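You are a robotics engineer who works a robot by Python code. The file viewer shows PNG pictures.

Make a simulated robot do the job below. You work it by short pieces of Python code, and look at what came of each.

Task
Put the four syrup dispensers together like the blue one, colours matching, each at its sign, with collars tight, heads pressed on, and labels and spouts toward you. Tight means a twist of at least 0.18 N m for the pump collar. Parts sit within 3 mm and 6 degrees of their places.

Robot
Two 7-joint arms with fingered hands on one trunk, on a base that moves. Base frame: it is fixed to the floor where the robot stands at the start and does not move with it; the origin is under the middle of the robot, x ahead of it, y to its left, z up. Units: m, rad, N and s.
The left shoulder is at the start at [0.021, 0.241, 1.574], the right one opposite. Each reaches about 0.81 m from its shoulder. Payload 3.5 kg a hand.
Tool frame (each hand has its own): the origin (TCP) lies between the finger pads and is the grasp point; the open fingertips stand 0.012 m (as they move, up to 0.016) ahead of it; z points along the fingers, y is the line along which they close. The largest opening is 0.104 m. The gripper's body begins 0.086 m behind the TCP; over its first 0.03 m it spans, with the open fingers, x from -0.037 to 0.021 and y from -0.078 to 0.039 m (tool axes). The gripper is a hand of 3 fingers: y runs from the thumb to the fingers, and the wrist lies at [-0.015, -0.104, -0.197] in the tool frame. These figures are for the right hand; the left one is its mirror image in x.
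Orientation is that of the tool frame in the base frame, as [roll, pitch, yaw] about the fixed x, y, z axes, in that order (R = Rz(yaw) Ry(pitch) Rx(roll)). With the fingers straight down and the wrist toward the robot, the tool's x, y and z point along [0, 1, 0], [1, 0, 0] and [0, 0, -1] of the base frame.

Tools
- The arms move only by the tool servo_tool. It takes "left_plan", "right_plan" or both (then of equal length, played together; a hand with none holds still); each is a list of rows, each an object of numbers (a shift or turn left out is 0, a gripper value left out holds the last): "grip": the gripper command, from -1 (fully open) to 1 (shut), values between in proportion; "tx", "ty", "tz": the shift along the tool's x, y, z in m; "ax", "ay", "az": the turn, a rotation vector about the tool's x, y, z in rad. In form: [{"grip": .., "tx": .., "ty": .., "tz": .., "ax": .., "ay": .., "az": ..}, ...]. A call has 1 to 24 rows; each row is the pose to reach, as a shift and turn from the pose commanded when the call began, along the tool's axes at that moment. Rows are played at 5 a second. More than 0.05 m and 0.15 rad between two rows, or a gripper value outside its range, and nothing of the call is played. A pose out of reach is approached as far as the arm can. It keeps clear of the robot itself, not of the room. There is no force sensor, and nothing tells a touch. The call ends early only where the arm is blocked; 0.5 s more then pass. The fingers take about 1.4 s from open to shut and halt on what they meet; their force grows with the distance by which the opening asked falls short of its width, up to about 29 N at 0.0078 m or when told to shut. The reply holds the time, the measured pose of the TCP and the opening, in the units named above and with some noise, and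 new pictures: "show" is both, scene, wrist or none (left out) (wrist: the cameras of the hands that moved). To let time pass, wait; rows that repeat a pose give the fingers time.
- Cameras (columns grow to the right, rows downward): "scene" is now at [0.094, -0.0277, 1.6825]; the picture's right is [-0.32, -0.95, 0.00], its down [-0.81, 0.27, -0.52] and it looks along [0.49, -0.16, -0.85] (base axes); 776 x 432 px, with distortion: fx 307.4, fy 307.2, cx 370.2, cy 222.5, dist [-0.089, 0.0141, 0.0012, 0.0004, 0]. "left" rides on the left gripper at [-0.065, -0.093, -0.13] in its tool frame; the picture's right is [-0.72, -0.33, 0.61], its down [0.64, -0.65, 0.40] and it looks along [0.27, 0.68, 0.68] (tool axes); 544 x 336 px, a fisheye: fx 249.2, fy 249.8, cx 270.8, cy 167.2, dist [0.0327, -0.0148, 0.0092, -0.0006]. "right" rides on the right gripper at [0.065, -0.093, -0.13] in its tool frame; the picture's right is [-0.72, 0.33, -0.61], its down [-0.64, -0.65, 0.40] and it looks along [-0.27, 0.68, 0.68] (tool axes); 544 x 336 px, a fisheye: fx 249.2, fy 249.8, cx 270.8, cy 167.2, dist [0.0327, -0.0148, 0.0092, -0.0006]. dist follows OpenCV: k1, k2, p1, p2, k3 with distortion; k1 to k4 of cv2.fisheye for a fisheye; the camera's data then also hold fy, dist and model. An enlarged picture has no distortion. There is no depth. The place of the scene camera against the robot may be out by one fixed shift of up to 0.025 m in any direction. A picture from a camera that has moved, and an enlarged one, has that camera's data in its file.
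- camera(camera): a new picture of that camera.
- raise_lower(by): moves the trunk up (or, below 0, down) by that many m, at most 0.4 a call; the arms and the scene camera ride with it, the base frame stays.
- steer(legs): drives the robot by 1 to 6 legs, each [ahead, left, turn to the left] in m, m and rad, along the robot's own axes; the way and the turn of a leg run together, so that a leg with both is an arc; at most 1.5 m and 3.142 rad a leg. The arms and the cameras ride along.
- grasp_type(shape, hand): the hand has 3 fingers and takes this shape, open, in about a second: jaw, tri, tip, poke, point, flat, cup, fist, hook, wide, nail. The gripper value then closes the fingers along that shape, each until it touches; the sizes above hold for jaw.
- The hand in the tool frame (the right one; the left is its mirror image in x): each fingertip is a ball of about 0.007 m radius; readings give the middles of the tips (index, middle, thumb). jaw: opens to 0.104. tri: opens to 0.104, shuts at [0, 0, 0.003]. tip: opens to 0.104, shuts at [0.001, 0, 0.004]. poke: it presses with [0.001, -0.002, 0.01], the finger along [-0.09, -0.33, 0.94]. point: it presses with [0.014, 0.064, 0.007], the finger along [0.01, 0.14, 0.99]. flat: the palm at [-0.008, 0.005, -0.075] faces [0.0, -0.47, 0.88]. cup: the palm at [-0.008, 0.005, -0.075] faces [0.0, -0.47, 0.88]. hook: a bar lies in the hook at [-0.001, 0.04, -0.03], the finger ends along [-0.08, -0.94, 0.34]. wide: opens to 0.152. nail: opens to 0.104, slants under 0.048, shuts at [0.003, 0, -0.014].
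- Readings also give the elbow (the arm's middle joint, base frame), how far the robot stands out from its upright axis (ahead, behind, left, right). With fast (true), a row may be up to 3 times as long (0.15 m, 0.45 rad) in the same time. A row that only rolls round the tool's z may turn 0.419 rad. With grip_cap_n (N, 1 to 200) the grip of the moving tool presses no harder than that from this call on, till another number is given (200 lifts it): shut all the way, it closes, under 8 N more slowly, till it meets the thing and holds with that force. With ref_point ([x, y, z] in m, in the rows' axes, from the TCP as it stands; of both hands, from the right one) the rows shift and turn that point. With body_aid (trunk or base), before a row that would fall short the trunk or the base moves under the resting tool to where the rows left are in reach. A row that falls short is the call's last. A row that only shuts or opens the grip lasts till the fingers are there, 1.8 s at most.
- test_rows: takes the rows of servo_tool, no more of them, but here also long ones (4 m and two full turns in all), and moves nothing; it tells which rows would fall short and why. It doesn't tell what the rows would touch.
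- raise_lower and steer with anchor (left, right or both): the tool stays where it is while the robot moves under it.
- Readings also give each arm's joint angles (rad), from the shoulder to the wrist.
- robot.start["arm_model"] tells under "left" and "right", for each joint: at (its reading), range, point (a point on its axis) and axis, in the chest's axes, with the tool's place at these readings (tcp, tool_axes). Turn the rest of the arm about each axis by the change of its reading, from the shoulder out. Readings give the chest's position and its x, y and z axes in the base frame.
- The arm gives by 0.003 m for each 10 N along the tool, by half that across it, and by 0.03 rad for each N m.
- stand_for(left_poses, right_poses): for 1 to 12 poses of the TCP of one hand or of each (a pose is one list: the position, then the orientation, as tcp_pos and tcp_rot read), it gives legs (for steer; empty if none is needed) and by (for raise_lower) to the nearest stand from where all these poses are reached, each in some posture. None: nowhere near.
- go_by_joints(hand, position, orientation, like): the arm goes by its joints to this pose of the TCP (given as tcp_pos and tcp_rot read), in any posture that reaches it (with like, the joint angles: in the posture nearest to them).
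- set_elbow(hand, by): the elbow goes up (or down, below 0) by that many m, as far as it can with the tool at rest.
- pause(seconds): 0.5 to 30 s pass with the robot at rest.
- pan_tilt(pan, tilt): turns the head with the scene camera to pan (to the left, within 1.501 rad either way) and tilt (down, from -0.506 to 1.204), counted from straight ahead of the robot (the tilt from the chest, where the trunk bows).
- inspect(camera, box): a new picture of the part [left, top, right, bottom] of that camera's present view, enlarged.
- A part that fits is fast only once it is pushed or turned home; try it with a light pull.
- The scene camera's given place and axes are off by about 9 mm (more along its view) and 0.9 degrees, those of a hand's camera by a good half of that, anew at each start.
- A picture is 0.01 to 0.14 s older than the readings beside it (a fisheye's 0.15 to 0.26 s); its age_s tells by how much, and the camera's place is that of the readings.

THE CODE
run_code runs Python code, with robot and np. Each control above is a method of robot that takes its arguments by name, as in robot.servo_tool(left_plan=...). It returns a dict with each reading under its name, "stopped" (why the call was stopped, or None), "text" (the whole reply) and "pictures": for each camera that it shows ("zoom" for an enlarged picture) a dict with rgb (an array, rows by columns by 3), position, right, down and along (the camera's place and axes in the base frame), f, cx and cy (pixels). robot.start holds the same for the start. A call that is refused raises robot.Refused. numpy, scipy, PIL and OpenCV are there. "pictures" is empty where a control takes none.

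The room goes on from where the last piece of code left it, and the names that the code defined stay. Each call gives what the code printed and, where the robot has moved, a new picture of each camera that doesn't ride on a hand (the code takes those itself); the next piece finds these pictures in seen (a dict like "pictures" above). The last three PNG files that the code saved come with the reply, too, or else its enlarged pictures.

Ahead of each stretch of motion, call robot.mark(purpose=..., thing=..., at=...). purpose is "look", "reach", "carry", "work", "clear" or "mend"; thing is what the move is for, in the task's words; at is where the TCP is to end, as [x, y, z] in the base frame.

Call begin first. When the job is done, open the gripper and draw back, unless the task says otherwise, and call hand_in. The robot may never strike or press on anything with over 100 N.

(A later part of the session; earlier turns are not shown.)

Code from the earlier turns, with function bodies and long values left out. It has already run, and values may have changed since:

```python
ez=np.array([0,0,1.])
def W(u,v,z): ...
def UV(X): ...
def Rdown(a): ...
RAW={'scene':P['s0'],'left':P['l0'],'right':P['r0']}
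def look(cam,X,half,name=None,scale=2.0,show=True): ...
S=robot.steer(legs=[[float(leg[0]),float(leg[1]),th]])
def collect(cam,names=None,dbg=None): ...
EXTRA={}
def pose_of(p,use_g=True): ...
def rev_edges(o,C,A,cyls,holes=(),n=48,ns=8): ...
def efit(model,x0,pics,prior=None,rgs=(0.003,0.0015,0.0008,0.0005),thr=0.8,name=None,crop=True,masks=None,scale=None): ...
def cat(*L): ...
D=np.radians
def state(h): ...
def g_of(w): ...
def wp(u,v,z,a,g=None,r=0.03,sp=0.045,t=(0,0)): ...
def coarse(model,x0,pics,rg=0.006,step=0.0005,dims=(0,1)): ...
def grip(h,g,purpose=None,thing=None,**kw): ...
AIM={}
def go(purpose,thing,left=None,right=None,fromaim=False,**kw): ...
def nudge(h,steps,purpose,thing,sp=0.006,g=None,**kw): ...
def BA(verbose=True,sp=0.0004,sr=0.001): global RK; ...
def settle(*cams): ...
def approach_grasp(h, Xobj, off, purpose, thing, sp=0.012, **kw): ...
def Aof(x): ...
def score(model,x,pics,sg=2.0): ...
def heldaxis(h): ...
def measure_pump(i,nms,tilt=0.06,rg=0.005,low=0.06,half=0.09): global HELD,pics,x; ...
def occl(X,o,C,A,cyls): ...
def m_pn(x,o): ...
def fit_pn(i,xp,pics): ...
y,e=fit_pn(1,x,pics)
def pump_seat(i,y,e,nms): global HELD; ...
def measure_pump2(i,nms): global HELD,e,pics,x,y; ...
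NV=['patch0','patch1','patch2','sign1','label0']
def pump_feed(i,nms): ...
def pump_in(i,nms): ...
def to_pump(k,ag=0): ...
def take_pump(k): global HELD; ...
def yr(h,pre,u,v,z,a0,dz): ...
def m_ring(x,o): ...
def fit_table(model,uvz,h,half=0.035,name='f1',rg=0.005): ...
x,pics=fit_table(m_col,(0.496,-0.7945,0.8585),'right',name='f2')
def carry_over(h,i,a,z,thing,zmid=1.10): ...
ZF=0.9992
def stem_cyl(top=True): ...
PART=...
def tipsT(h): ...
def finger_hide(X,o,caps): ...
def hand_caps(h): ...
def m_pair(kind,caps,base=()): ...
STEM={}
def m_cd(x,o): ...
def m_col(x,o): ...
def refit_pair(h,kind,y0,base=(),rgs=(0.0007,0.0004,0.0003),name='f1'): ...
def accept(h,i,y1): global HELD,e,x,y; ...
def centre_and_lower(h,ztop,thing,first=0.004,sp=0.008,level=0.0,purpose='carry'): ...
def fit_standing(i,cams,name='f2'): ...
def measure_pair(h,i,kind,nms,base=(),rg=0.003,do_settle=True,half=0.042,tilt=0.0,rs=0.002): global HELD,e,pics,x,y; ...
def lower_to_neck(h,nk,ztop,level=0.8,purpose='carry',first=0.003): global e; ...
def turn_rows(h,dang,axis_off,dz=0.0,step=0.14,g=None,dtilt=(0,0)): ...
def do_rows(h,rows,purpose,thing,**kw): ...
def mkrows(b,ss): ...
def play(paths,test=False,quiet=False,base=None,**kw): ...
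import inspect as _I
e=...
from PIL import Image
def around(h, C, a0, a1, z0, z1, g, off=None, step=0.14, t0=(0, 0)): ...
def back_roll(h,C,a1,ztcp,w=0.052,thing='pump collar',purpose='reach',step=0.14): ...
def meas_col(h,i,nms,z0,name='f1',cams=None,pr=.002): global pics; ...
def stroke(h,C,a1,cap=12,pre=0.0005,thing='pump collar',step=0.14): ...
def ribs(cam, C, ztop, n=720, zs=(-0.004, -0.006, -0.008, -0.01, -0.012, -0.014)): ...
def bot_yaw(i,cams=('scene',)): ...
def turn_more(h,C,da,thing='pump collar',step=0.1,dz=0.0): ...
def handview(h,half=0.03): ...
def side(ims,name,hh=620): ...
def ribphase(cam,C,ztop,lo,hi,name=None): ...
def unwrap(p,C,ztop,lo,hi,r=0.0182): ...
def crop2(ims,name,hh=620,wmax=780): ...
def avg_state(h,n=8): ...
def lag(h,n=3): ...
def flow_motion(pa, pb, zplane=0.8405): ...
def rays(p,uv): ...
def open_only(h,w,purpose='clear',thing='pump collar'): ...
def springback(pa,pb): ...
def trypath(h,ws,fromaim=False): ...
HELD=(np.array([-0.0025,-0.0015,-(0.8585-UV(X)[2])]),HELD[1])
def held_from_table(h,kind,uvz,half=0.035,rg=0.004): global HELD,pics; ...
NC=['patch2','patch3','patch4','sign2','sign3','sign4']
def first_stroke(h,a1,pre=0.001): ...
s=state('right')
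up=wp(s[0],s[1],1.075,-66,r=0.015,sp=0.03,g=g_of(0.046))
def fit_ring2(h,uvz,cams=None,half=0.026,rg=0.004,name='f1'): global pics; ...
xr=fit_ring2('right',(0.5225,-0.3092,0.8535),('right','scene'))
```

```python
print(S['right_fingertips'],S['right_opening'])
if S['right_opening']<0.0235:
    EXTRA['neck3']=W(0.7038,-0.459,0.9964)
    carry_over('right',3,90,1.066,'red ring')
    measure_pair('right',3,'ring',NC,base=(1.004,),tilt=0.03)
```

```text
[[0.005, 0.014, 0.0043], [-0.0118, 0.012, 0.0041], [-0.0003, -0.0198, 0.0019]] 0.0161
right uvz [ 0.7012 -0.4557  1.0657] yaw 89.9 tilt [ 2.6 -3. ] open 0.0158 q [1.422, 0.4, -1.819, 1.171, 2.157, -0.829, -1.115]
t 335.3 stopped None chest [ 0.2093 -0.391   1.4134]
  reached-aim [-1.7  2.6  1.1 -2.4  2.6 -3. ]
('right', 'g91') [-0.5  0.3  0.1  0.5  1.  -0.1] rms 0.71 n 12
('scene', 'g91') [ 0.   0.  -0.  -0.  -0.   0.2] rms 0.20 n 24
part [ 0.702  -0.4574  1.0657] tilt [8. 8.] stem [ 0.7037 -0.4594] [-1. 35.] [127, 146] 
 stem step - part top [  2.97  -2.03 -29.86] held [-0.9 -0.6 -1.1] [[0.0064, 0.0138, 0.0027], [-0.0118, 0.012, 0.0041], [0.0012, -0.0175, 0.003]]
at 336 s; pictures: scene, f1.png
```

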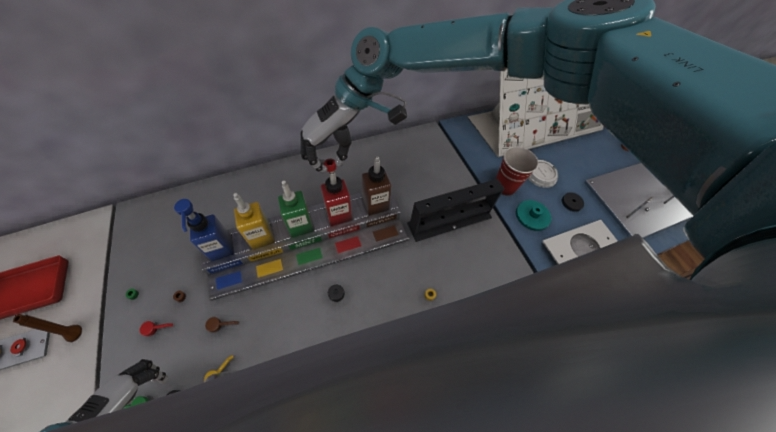

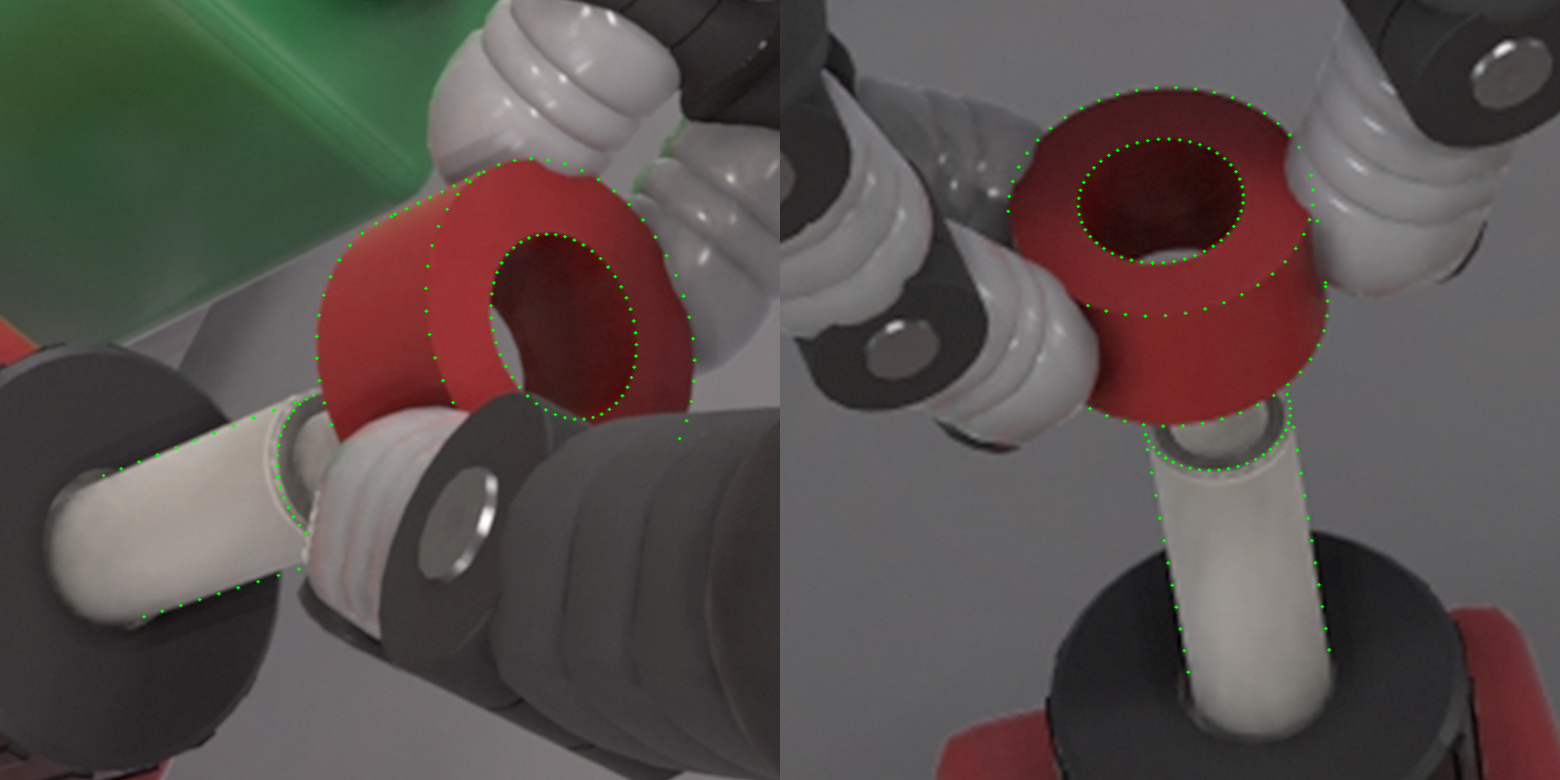

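```python
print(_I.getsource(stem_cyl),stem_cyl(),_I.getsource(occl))
ZC=1.0022
def m_on(kind,caps,ring_on=False):
    cy,ho=PART[kind];mp=m_pair(kind,caps,(1.0165 if ring_on else 1.004,))
    def m(x,o):
        A=mp(x[:9],o);C,Ax=W(*x[:3]),Aof(x);N=W(x[5],x[6],ZF);sc=stem_cyl()
        X,T,v=rev_edges(o,W(x[9],x[10],ZC),ez,PART['col'][0])
        v&=~occl(X,o,C,Ax,[(r+.001,a,b) for r,a,b,f in cy]);v&=~occl(X,o,N,ez,[(r+.001,a,b) for r,a,b,f in sc[:2]])
        if ring_on: v&=~occl(X,o,N,ez,[(0.013,0.003,0.0165)])
        key=tuple(np.round(o,3))
        if key not in m.h: m.h[key]=finger_hide(X,o,caps)
        return cat(A,(X,T,v&~m.h[key]))
    m.h={};return m
def measure_on(h,i,kind,nms,rg=0.003,do_settle=True,half=0.042,tilt=0.0,rs=0.001,x0=None):
    global x,y,pics,HELD,e
    if do_settle:
        settle('scene',h)
        for c in('scene',h): collect(c,nms)
        BA(0)
    x0=heldaxis(h) if x0 is None else x0;N=FIX[i]
    X=(W(*x0[:3])+W(N[0],N[1],ZF+0.01))/2;pics=[look(c,X,half) for c in(h,'scene')];pics=[p for p in pics if p is not None];caps=hand_caps(h);best=None
    pr=[.003,.003,.002,.05,.05,.001,.001,.002,.002,.001,.001]
    for t in ([(0,0)] if not tilt else [(a,b) for a in(-tilt,0,tilt) for b in(-tilt,0,tilt)]):
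        y=np.r_[x0,N[:2],0,0,N[2:4]];y[3:5]+=t;m=m_on(kind,caps);y=coarse(m,y,pics,rg,0.0005,(0,1,2));m=m_on(kind,caps)
        y=efit(m,y,pics,prior=pr,rgs=(0.0008,0.0005,0.0004));sc=score(m,y,pics)
        if best is None or sc>best[0]: best=(sc,y)
    y=efit(m_on(kind,caps),best[1],pics,prior=pr,rgs=(0.0005,0.0003),name='f1');y2=y.copy()
    accept(h,i,y[:9]);print('part',np.round(x[:3],4),'tilt',np.round(x[3:]*1000),'stem',np.round(y2[5:7],4),np.round(y2[7:9]*1000),'collar',np.round(y2[9:],4),efit.n,'\n stem step - part top',np.round(e*1000,2),'held',np.round(HELD[0]*1000,1),S[h+'_fingertips'])
FIX={3:np.array([0.7039,-0.4592,0.7037,-0.4589]),4:np.array([0.7041,-0.5576,0.7038,-0.5571])}
measure_on('right',3,'ring',NC,do_settle=False)
```

```text
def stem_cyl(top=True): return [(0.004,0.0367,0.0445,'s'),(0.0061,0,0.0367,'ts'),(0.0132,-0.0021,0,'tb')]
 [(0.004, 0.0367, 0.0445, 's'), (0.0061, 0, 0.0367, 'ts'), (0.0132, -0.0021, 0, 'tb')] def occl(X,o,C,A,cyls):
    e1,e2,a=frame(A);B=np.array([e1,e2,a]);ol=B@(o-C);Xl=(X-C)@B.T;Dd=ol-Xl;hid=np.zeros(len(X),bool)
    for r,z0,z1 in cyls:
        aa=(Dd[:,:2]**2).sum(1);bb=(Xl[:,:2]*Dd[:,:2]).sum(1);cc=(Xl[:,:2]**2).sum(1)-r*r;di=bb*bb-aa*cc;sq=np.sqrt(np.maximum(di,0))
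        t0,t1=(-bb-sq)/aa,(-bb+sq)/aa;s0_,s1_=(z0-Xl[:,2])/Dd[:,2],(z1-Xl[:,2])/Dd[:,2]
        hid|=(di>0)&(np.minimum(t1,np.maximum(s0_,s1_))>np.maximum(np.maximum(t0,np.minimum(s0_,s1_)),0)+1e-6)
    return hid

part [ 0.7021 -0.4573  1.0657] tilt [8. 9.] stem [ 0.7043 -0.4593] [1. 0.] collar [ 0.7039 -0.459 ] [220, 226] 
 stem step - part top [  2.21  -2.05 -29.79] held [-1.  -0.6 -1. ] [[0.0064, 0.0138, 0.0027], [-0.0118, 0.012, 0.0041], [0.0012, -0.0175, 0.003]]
at 336 s; pictures: f1.png
```

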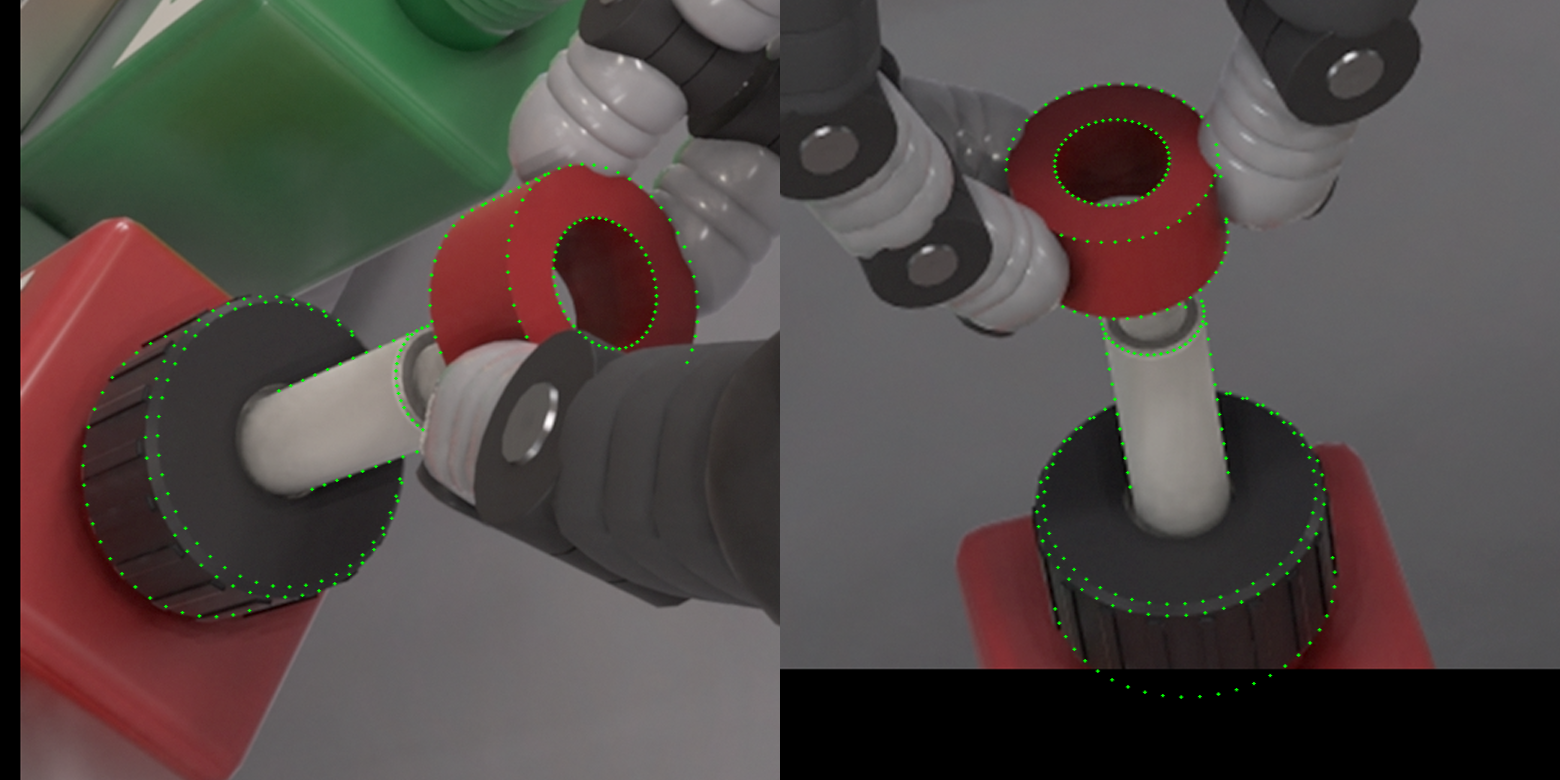

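```python
centre_and_lower('right',1.0525,'red ring',first=0.003,level=1.0,sp=0.006)
measure_on('right',3,'ring',NC)
```

```text
right uvz [ 0.7036 -0.4599  1.0524] yaw 90.0 tilt [-11.6 -12. ] open 0.0158 q [1.398, 0.389, -1.82, 1.145, 2.14, -0.819, -1.131]
t 336.7 stopped None chest [ 0.2091 -0.3912  1.4134]
  reached-aim [-1.5  0.4  1.  -0.5 -3.1 -3. ]
('right', 'g92') [-0.2  0.4 -0.   0.5  0.4  0.2] rms 0.71 n 12
('scene', 'g92') [ 0.   0.   0.   0.1 -0.   0.2] rms 0.23 n 24
part [ 0.7043 -0.4603  1.0536] tilt [-5. -9.] stem [ 0.7041 -0.4594] [ 0. -0.] collar [ 0.7038 -0.459 ] [197, 210] 
 stem step - part top [ -0.22   0.83 -17.69] held [-0.8 -0.8 -1.2] [[0.0064, 0.0138, 0.0027], [-0.0118, 0.012, 0.0041], [0.0012, -0.0175, 0.003]]
at 337 s; pictures: scene, f1.png
```

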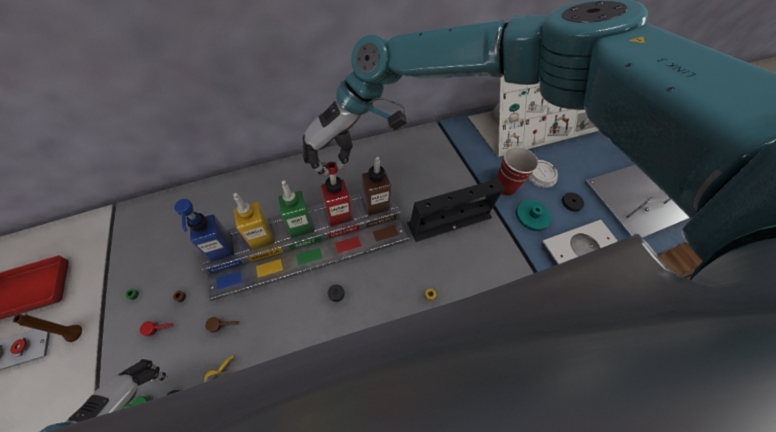

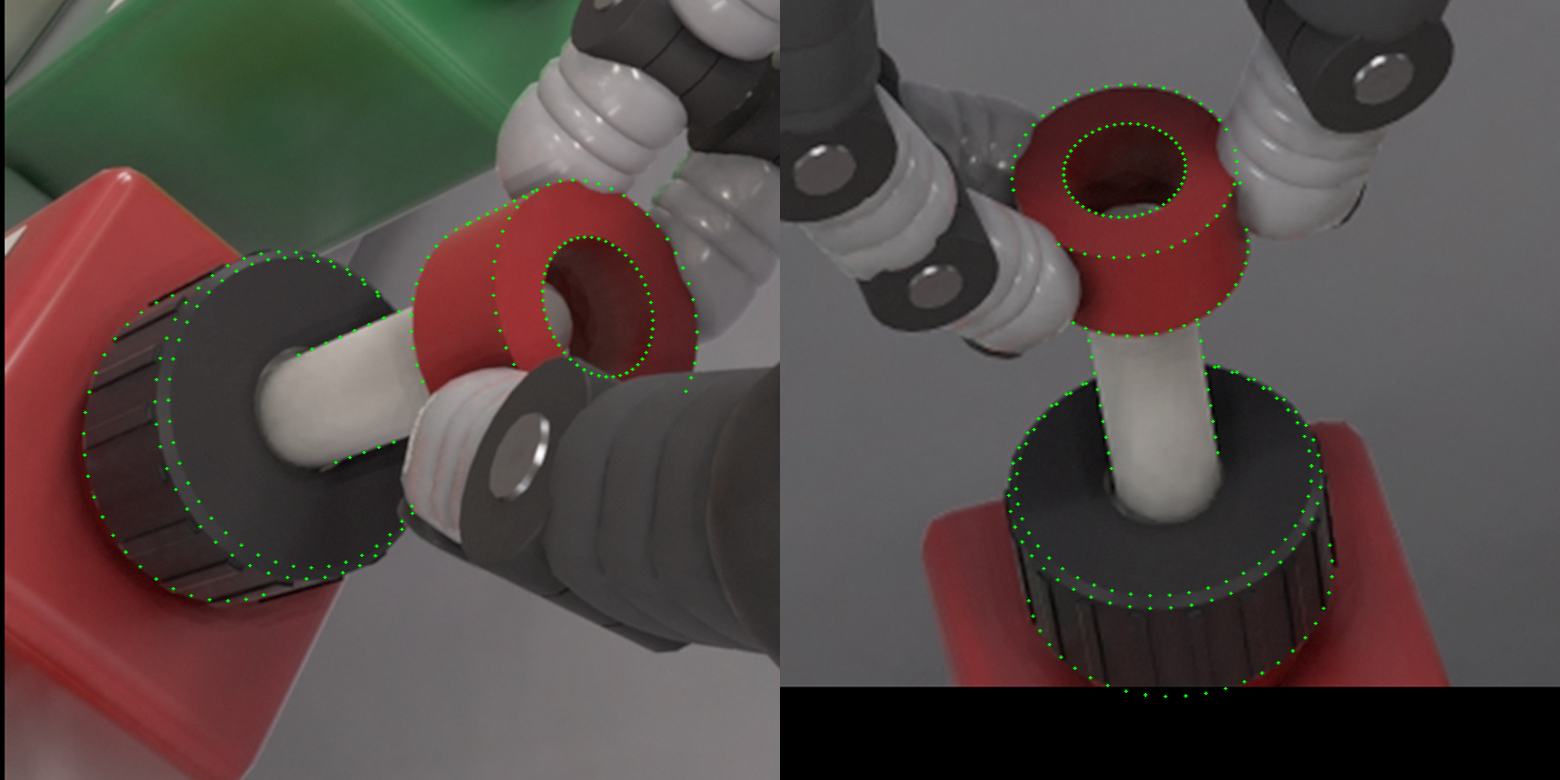

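```python
centre_and_lower('right',1.045,'red ring',first=0.0015,level=0.5,sp=0.004)
measure_on('right',3,'ring',NC)
```

```text
right uvz [ 0.7048 -0.4596  1.0438] yaw 89.9 tilt [-8.6 -6. ] open 0.0159 q [1.375, 0.375, -1.808, 1.108, 2.147, -0.827, -1.154]
t 338.1 stopped None chest [ 0.2091 -0.3912  1.4134]
  reached-aim [-0.1 -0.1  0.9 -2.5 -2.6 -1.6]
('right', 'g93') [ 0.   0.1  0.1  0.1 -0.1  0.1] rms 0.72 n 12
('scene', 'g93') [ 0.  -0.  -0.  -0.  -0.   0.1] rms 0.22 n 24
part [ 0.7045 -0.4587  1.0453] tilt [-40. -23.] stem [ 0.704  -0.4594] [-0. -0.] collar [ 0.7038 -0.459 ] [192, 207] 
 stem step - part top [-0.4  -0.67 -9.45] held [-0.5 -0.2 -1.2] [[0.0058, 0.014, 0.0042], [-0.0118, 0.012, 0.0041], [0.0011, -0.0169, 0.0033]]
at 339 s; pictures: scene, f1.png
```

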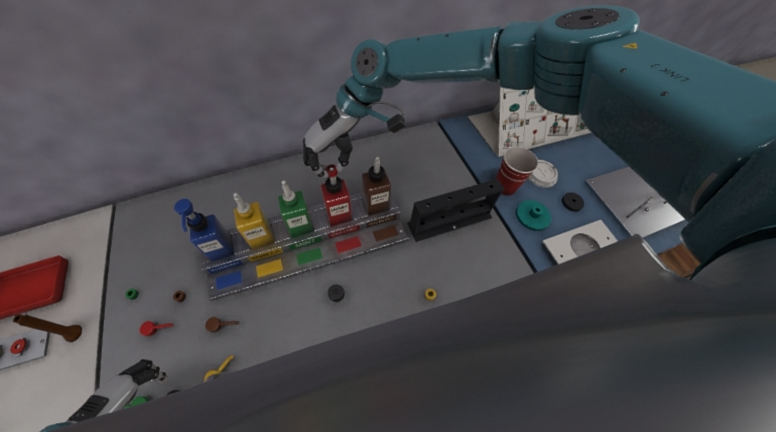

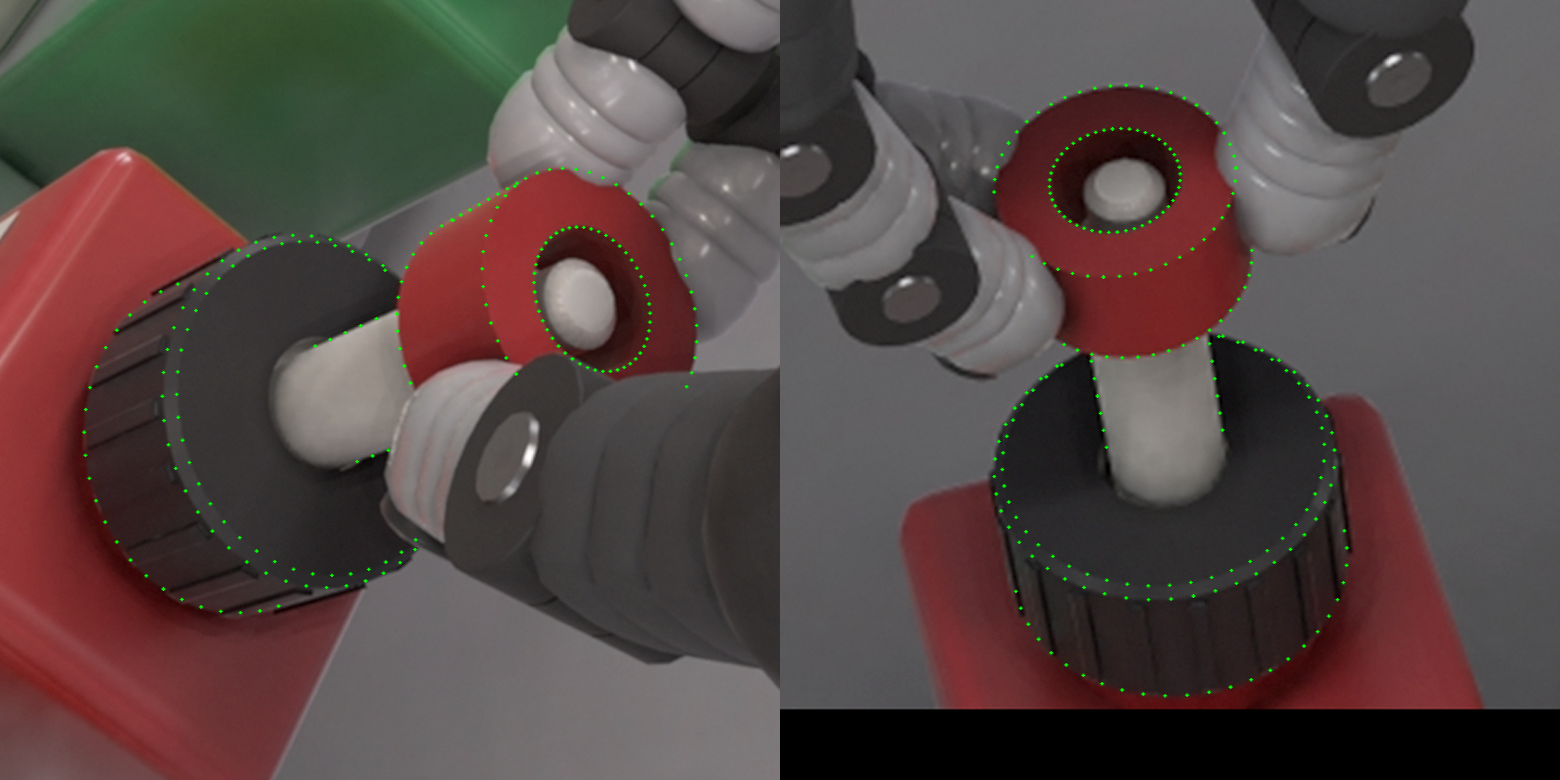

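```python
nudge('right',[[-0.0004,-0.0004,-0.002],[-0.0004,-0.0004,1.0152-x[2]]],'carry','red ring',sp=0.007)
measure_on('right',3,'ring',NC,tilt=0.02)
```

```text
right uvz [ 0.7027 -0.4587  1.0136] yaw 90.0 tilt [-8.6 -6. ] open 0.0159 q [1.304, 0.342, -1.785, 1.03, 2.136, -0.82, -1.215]
t 340.0 stopped None chest [ 0.2091 -0.3912  1.4134]
  reached-aim [-1.7  1.2  0.9 -0.5 -2.6 -1.7]
('right', 'g94') [-0.4  1.1 -0.3  1.4  0.6 -0.6] rms 0.75 n 12
('scene', 'g94') [ 0.  -0.  -0.  -0.  -0.   0.2] rms 0.23 n 24
part [ 0.7037 -0.459   1.0156] tilt [-37.  -8.] stem [ 0.7041 -0.4594] [-0. -1.] collar [ 0.7039 -0.4588] [182, 192] 
 stem step - part top [ 0.39 -0.42 20.3 ] held [-0.6 -0.2 -1.1] [[0.0058, 0.014, 0.0042], [-0.0118, 0.012, 0.0041], [0.0011, -0.0169, 0.0033]]
at 341 s; pictures: scene, f1.png
```

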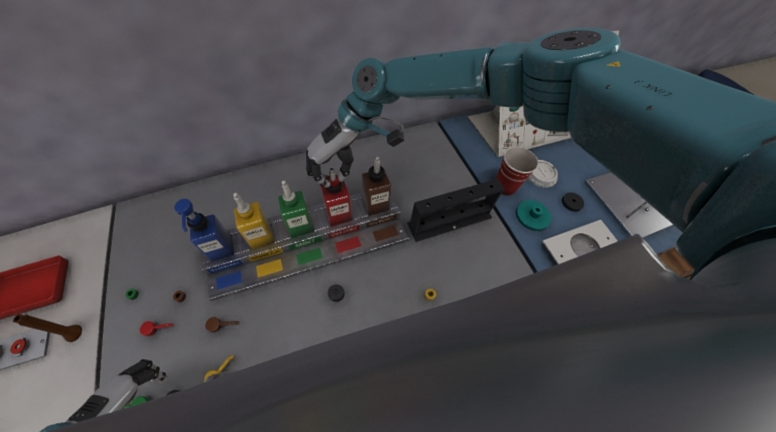

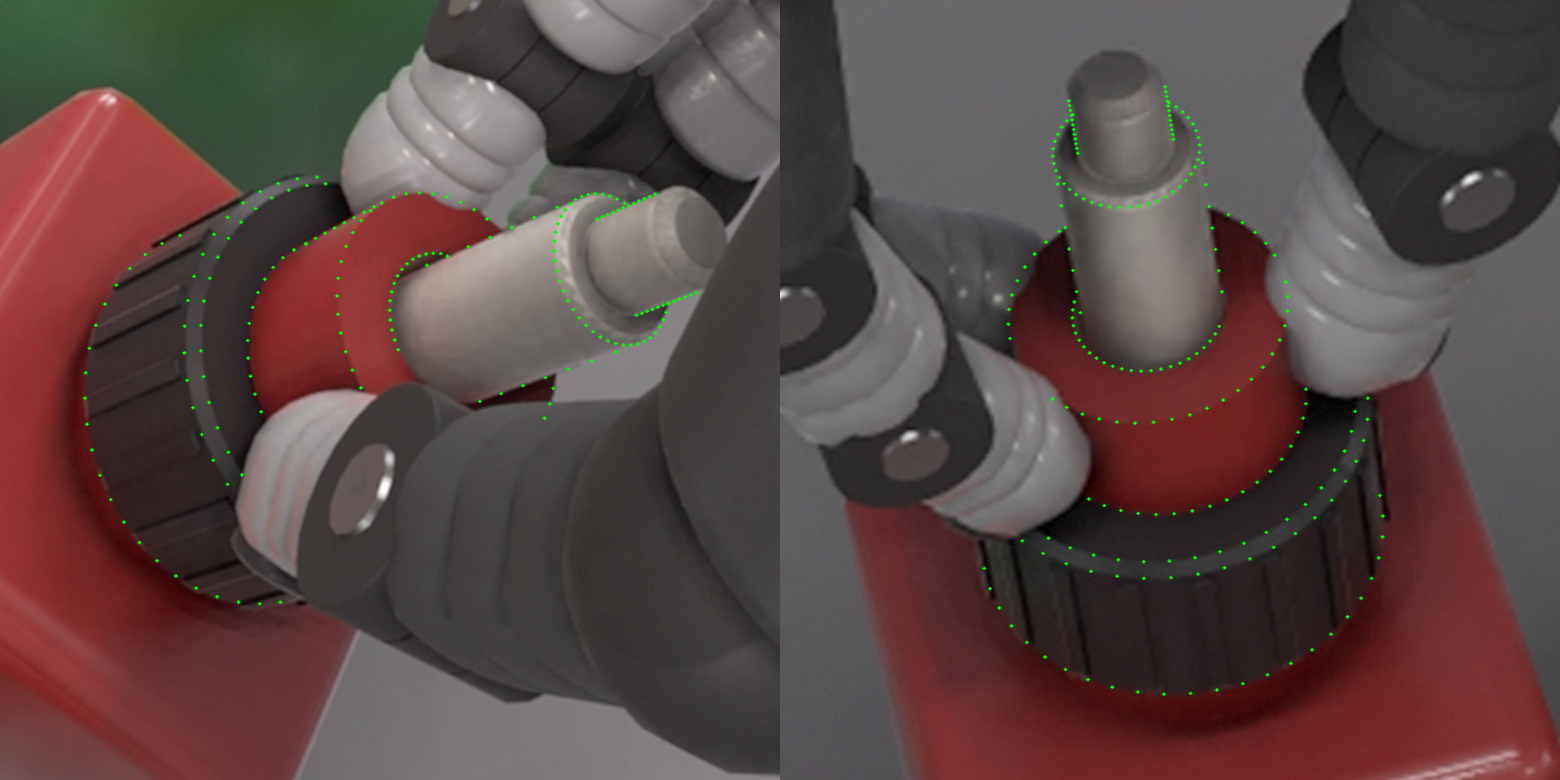

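```python
s=state('right')
up=wp(s[0],s[1],1.075,90,r=0.015,sp=0.03,g=g_of(0.046))
for a in (45,60,75,90):
    print(a,trypath('right',[up,wp(0.58,-0.53,1.08,80,r=0.06),wp(0.4467,-0.598,1.0,a,r=0.05),wp(0.4467,-0.598,0.852,a)]))
sl=state('left');print(sl)
for a1,a0 in ((90,-100),(95,-105),(100,-110)):
    print('V',a1,a0,trypath('left',[wp(0.4055,-0.0278,0.855,-25,r=0.001),wp(0.42,-0.035,0.93,-25),wp(0.56,-0.16,1.09,20,r=0.08),wp(0.7041,-0.2635,1.095,a1,r=0.015),wp(0.7041,-0.2635,1.0,a1),wp(0.7041,-0.2635,1.0,a0)]))
```

```text
45 ('every row is in reach', 15)
60 ('every row is in reach', 14)
75 ('every row is in reach', 14)
90 ('every row is in reach', 14)
[ 0.4022 -0.0296  0.9284 -0.4278 -0.0069 -0.003 ]
V 90 -100 ('left hand would fall short: row 21 (row 21: joint 3 at its end (1 is at the shoulder); short by 0.0 m and 0.192 rad; another posture of the arm reaches the last pose; with body_aid the robot looks for a place from which the rows are in reach)', 46)
V 95 -105 ('every row is in reach', 47)
V 100 -110 ('every row is in reach', 49)
at 341 s; pictures: scene
```

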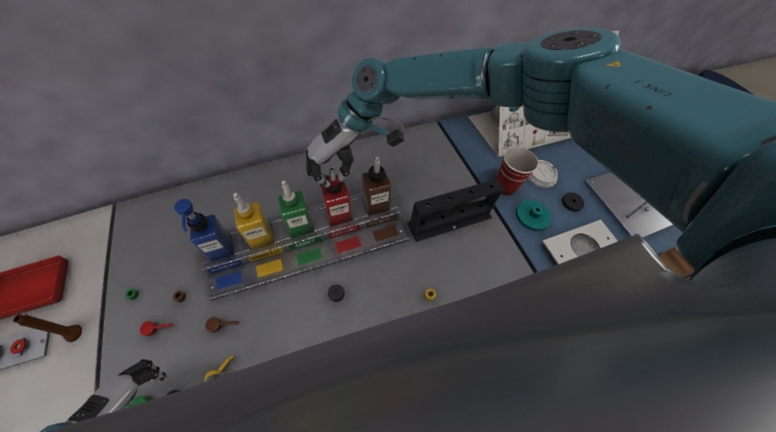

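```python
open_only('right',0.046,thing='red ring')
go('reach','yellow ring',right=[up,wp(0.58,-0.53,1.08,80,r=0.06),wp(0.4467,-0.598,1.0,65,r=0.05),wp(0.4467,-0.598,0.91,65)],fromaim=True)
settle('left','scene','right');look('scene',W(0.7035,-0.5,1.0),0.07,'b',1.3)
xc,_=fit_table(m_col,(0.4055,-0.0278,0.8585),'left')
```

```text
right uvz [ 0.7027 -0.4588  1.0134] yaw 89.9 tilt [-8.6 -6. ] open 0.0446 q [1.302, 0.344, -1.785, 1.03, 2.136, -0.819, -1.215]
t 342.1 stopped None chest [ 0.2091 -0.3912  1.4134]
[[0.0056, 0.0303, 0.0038], [-0.0114, 0.0298, 0.0034], [-0.0001, -0.0311, 0.0023]]
right uvz [ 0.4467 -0.5958  0.9098] yaw 65.1 tilt [ 1.  -1.6] open 0.0451 q [0.852, 1.1, -1.909, 1.995, 0.365, -0.281, 0.415]
t 345.2 stopped None chest [ 0.2104 -0.3902  1.4122]
  reached-aim [ 0.   2.2 -0.2  1.7  1.  -1.6]
part [ 0.4055 -0.0278  0.8588] [153]
at 346 s; pictures: scene, b.png, f1.png
```

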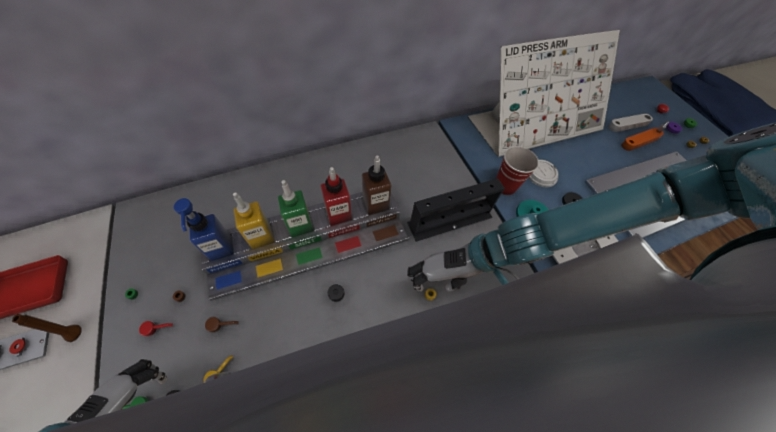

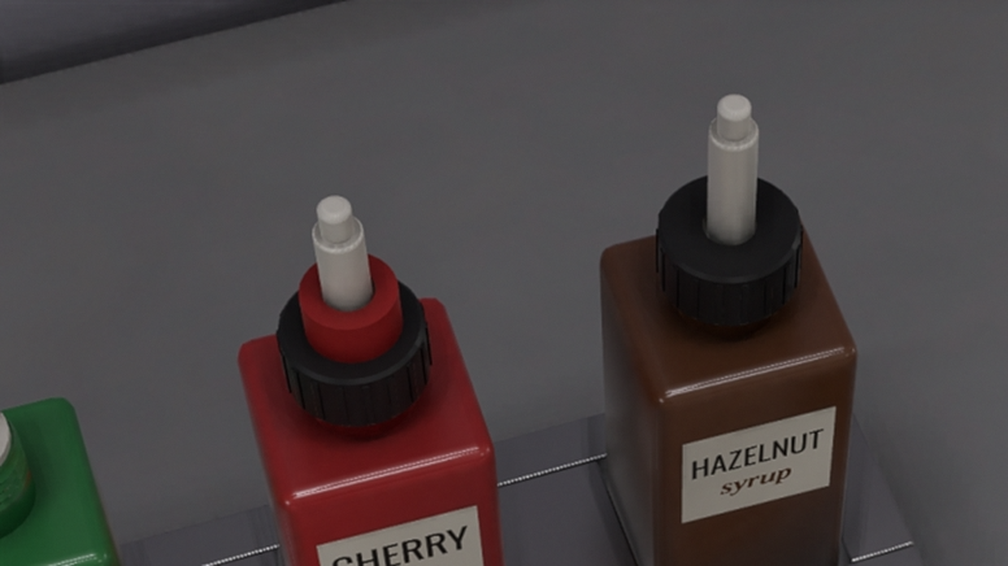

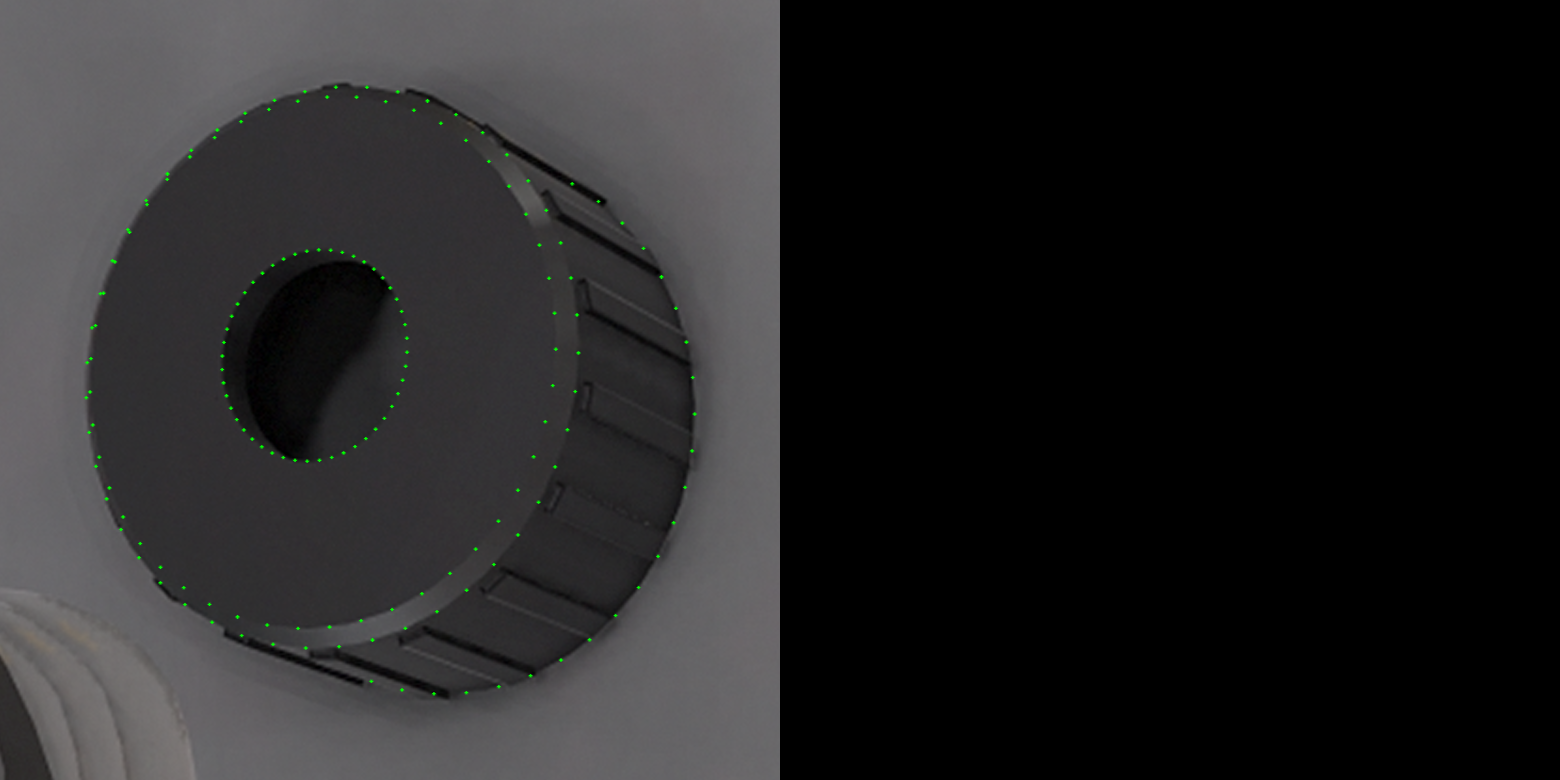

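```python
print(np.round((state('left')-AIM['left'])*1000,1))
approach_grasp('left',W(*xc[:3]),[0.0018,-0.001,-0.0045],'reach','pump collar',sp=0.02)
grip('left',1,grip_cap_n=12)
settle('left');xh=held_from_table('left','col',xc[:3]);print(S['left_fingertips'],NV)
```

```text
[-2.3 -0.6 -1.6  8.5 -6.9 -3. ]
shift [  4.2449  -0.997  -72.9116]
left uvz [ 0.4066 -0.0315  0.8543] yaw -24.5 tilt [-6.9 -3. ] open 0.0625 q [0.305, 1.292, -1.639, 1.777, -1.077, -0.436, 2.183]
t 347.1 stopped None chest [ 0.2105 -0.3903  1.4122]
  reached-aim [-2.1 -1.5 -2.8  8.5 -6.9 -3. ]
left uvz [ 0.4064 -0.0316  0.8543] yaw -24.5 tilt [-6.9 -3. ] open 0.0276 q [0.305, 1.292, -1.641, 1.778, -1.073, -0.436, 2.18]
t 349.4 stopped None chest [ 0.2105 -0.3903  1.4122]
[[-0.0063, 0.0189, 0.0045], [0.0111, 0.0202, 0.0039], [-0.0002, -0.0237, 0.0021]]
part [ 0.4061 -0.0282  0.8596 -0.004   0.0116] held [ 3.6 -1.5 -4.9]
[[-0.0063, 0.0189, 0.0045], [0.0111, 0.0202, 0.0039], [-0.0002, -0.0237, 0.0021]] ['patch0', 'patch1', 'patch2', 'sign1', 'label0']
at 350 s; pictures: scene, f1.png
```

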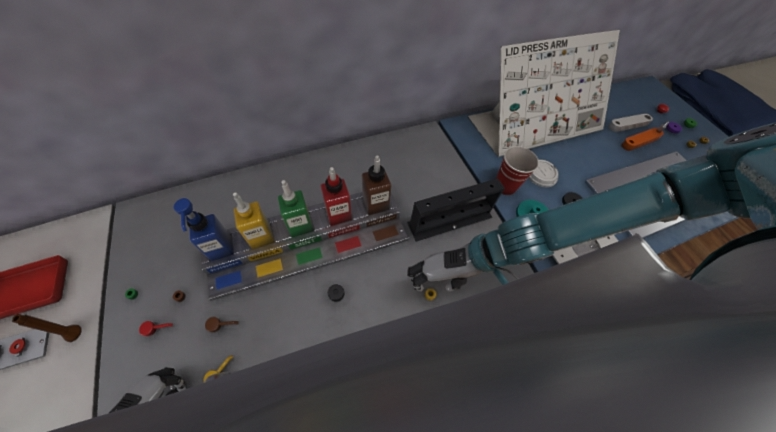

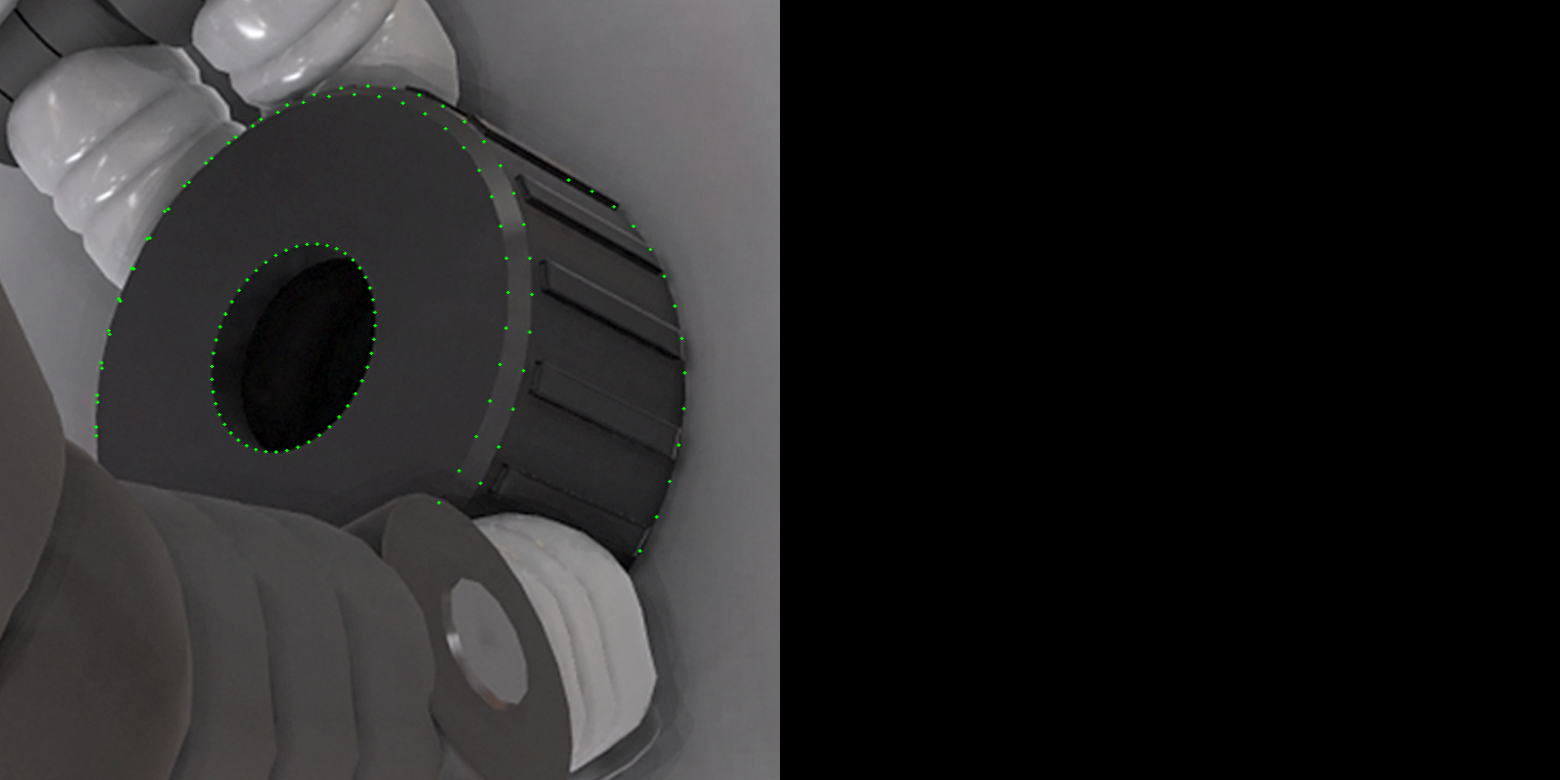

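```python
def shiftwrap(m,oh):
    def m2(x,o):
        X,T,v=m(x[:-3],o)
        return (X+W(*x[-3:])-W(0,0,0) if np.linalg.norm(o-oh)<1e-6 else X),T,v
    return m2
def hover_pt(i,a,z):
    n=UV(EXTRA['neck%d'%i]);d=UV(Rdown(D(a))@HELD[0]);return n[0]-d[0],n[1]-d[1],z-d[2]
s=state('left');hv=hover_pt(1,92,1.073)
ws=[wp(s[0]+0.005,s[1],0.92,-25,sp=0.03,r=0.03),wp(0.56,-0.16,1.08,20,r=0.08),wp(hv[0],hv[1],1.10,92,r=0.015),wp(*hv,92,sp=0.012)]
t=trypath('left',ws+[wp(hv[0],hv[1],1.0,92),wp(0.704,-0.2635,1.0,-105),wp(0.704,-0.2635,1.0,95)]);print(t)
if 'short' not in t[0]:
    go('carry','pump collar',left=ws)
    settle('scene','left');print([collect(c,None) for c in('scene','left')]);BA(0)
    Image.fromarray(RAW['left']['rgb']).resize((1088,672)).save('a.png')
```

```text
('every row is in reach', 74)
left uvz [ 0.7068 -0.2634  1.0667] yaw 91.9 tilt [1.5 4.1] open 0.0283 q [1.309, 0.077, -1.623, 1.023, 1.025, -1.918, 2.562]
t 354.5 stopped None chest [ 0.2105 -0.3909  1.4146]
  reached-aim [-0.8 -1.5 -1.4 -1.3  1.5  4.1]
[['patch0', 'sign0', 'patch1', 'sign1', 'patch2', 'sign2', 'patch3', 'sign3', 'patch4', 'sign4', 'label0'], []]
('scene', 'g97') [-0.  -0.   0.1  0.2 -0.  -0.1] rms 0.26 n 44
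at 355 s; pictures: scene, a.png
```

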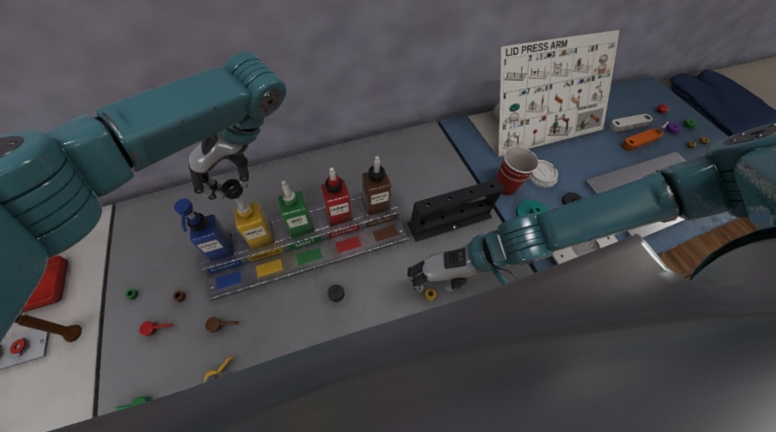

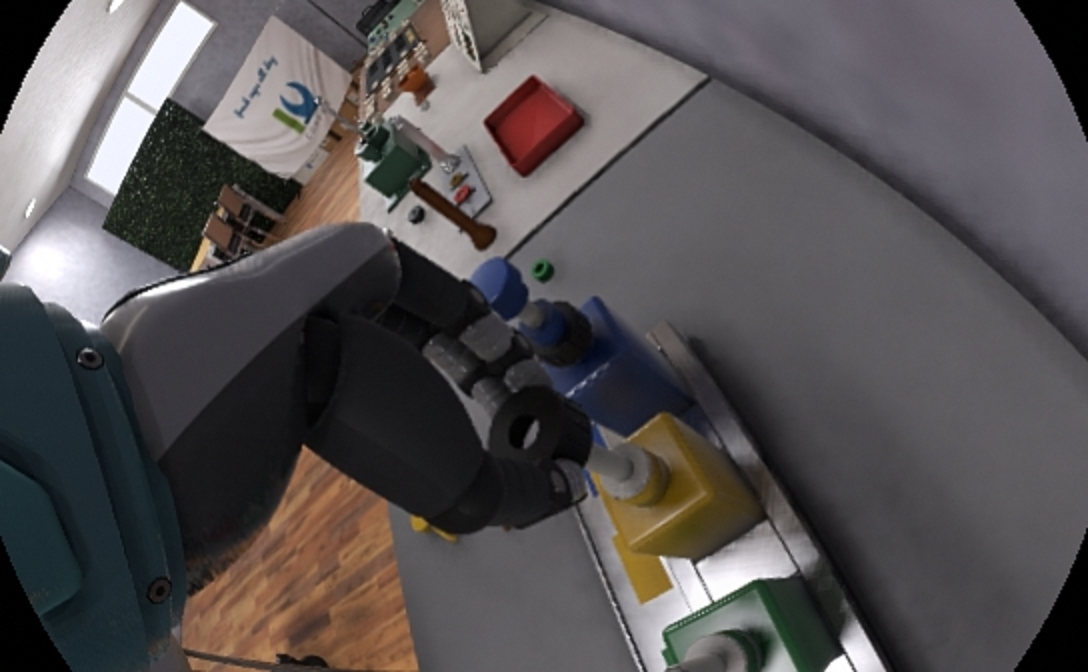

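```python
SH={'left':np.zeros(3),'right':np.zeros(3)}
def measure_pair2(h,i,kind,nms,base=(),rg=0.003,do_settle=True,half=0.042,tilt=0.0,rs=0.002,x0=None):
    global x,y,pics,HELD,e
    if do_settle:
        settle('scene',h)
        for c in('scene',h): collect(c,nms)
        BA(0)
    x0=heldaxis(h) if x0 is None else x0;N=STEM.get(i,np.r_[UV(EXTRA['neck%d'%i])[:2],0,0])
    X=(W(*x0[:3])+W(N[0],N[1],ZF+0.02))/2;pics=[look(c,X,half) for c in(h,'scene')];caps=hand_caps(h);oh=pose_of(pics[0])[0];best=None
    M=lambda: shiftwrap(m_pair(kind,caps,base),oh);pr=[.003,.003,.002,.05,.05,.002,.002,.02,.02,.0015,.0015,.001]
    for t in ([(0,0)] if not tilt else [(a,b) for a in(-tilt,0,tilt) for b in(-tilt,0,tilt)]):
        y=np.r_[x0,N,0,0,0];y[3:5]+=t
        y=coarse(M(),y,pics[1:],rs,0.0005,(5,6));y=coarse(M(),y,pics[1:],rg,0.0005,(0,1));y=coarse(M(),y,pics[:1],0.003,0.0005,(9,10))
        y=coarse(M(),y,pics,0.002,0.0005,(0,1,2));y=coarse(M(),y,pics[:1],0.0015,0.0005,(9,10))
        y=efit(M(),y,pics,prior=pr,rgs=(0.0012,0.0007,0.0004));sc=score(M(),y,pics)
        if best is None or sc>best[0]: best=(sc,y)
    y=efit(M(),best[1],pics,prior=pr,rgs=(0.0005,0.0003),name='f1');SH[h]=y[9:].copy()
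    accept(h,i,y[:9]);print('part',np.round(x[:3],4),'tilt',np.round(x[3:]*1000),'stem',np.round(y[5:7],4),np.round(y[7:]*1000),'camshift',np.round(SH[h]*1000,1),efit.n,'\n stem step - part top',np.round(e*1000,2),'held',np.round(HELD[0]*1000,1),S[h+'_fingertips'])
measure_pair2('left',1,'col',NV,do_settle=False,tilt=0.03)
```

```text
part [ 0.7044 -0.2649  1.0718] tilt [-9. 15.] stem [ 0.705  -0.2637] [-3. 10.] camshift [-1.4  0.3  0.2] [201, 254] 
 stem step - part top [  0.95   1.29 -35.9 ] held [ 2.6 -1.3 -4.5] [[-0.0063, 0.0189, 0.0045], [0.011, 0.0198, 0.0031], [-0.0003, -0.0237, 0.0029]]
at 355 s; pictures: f1.png
```

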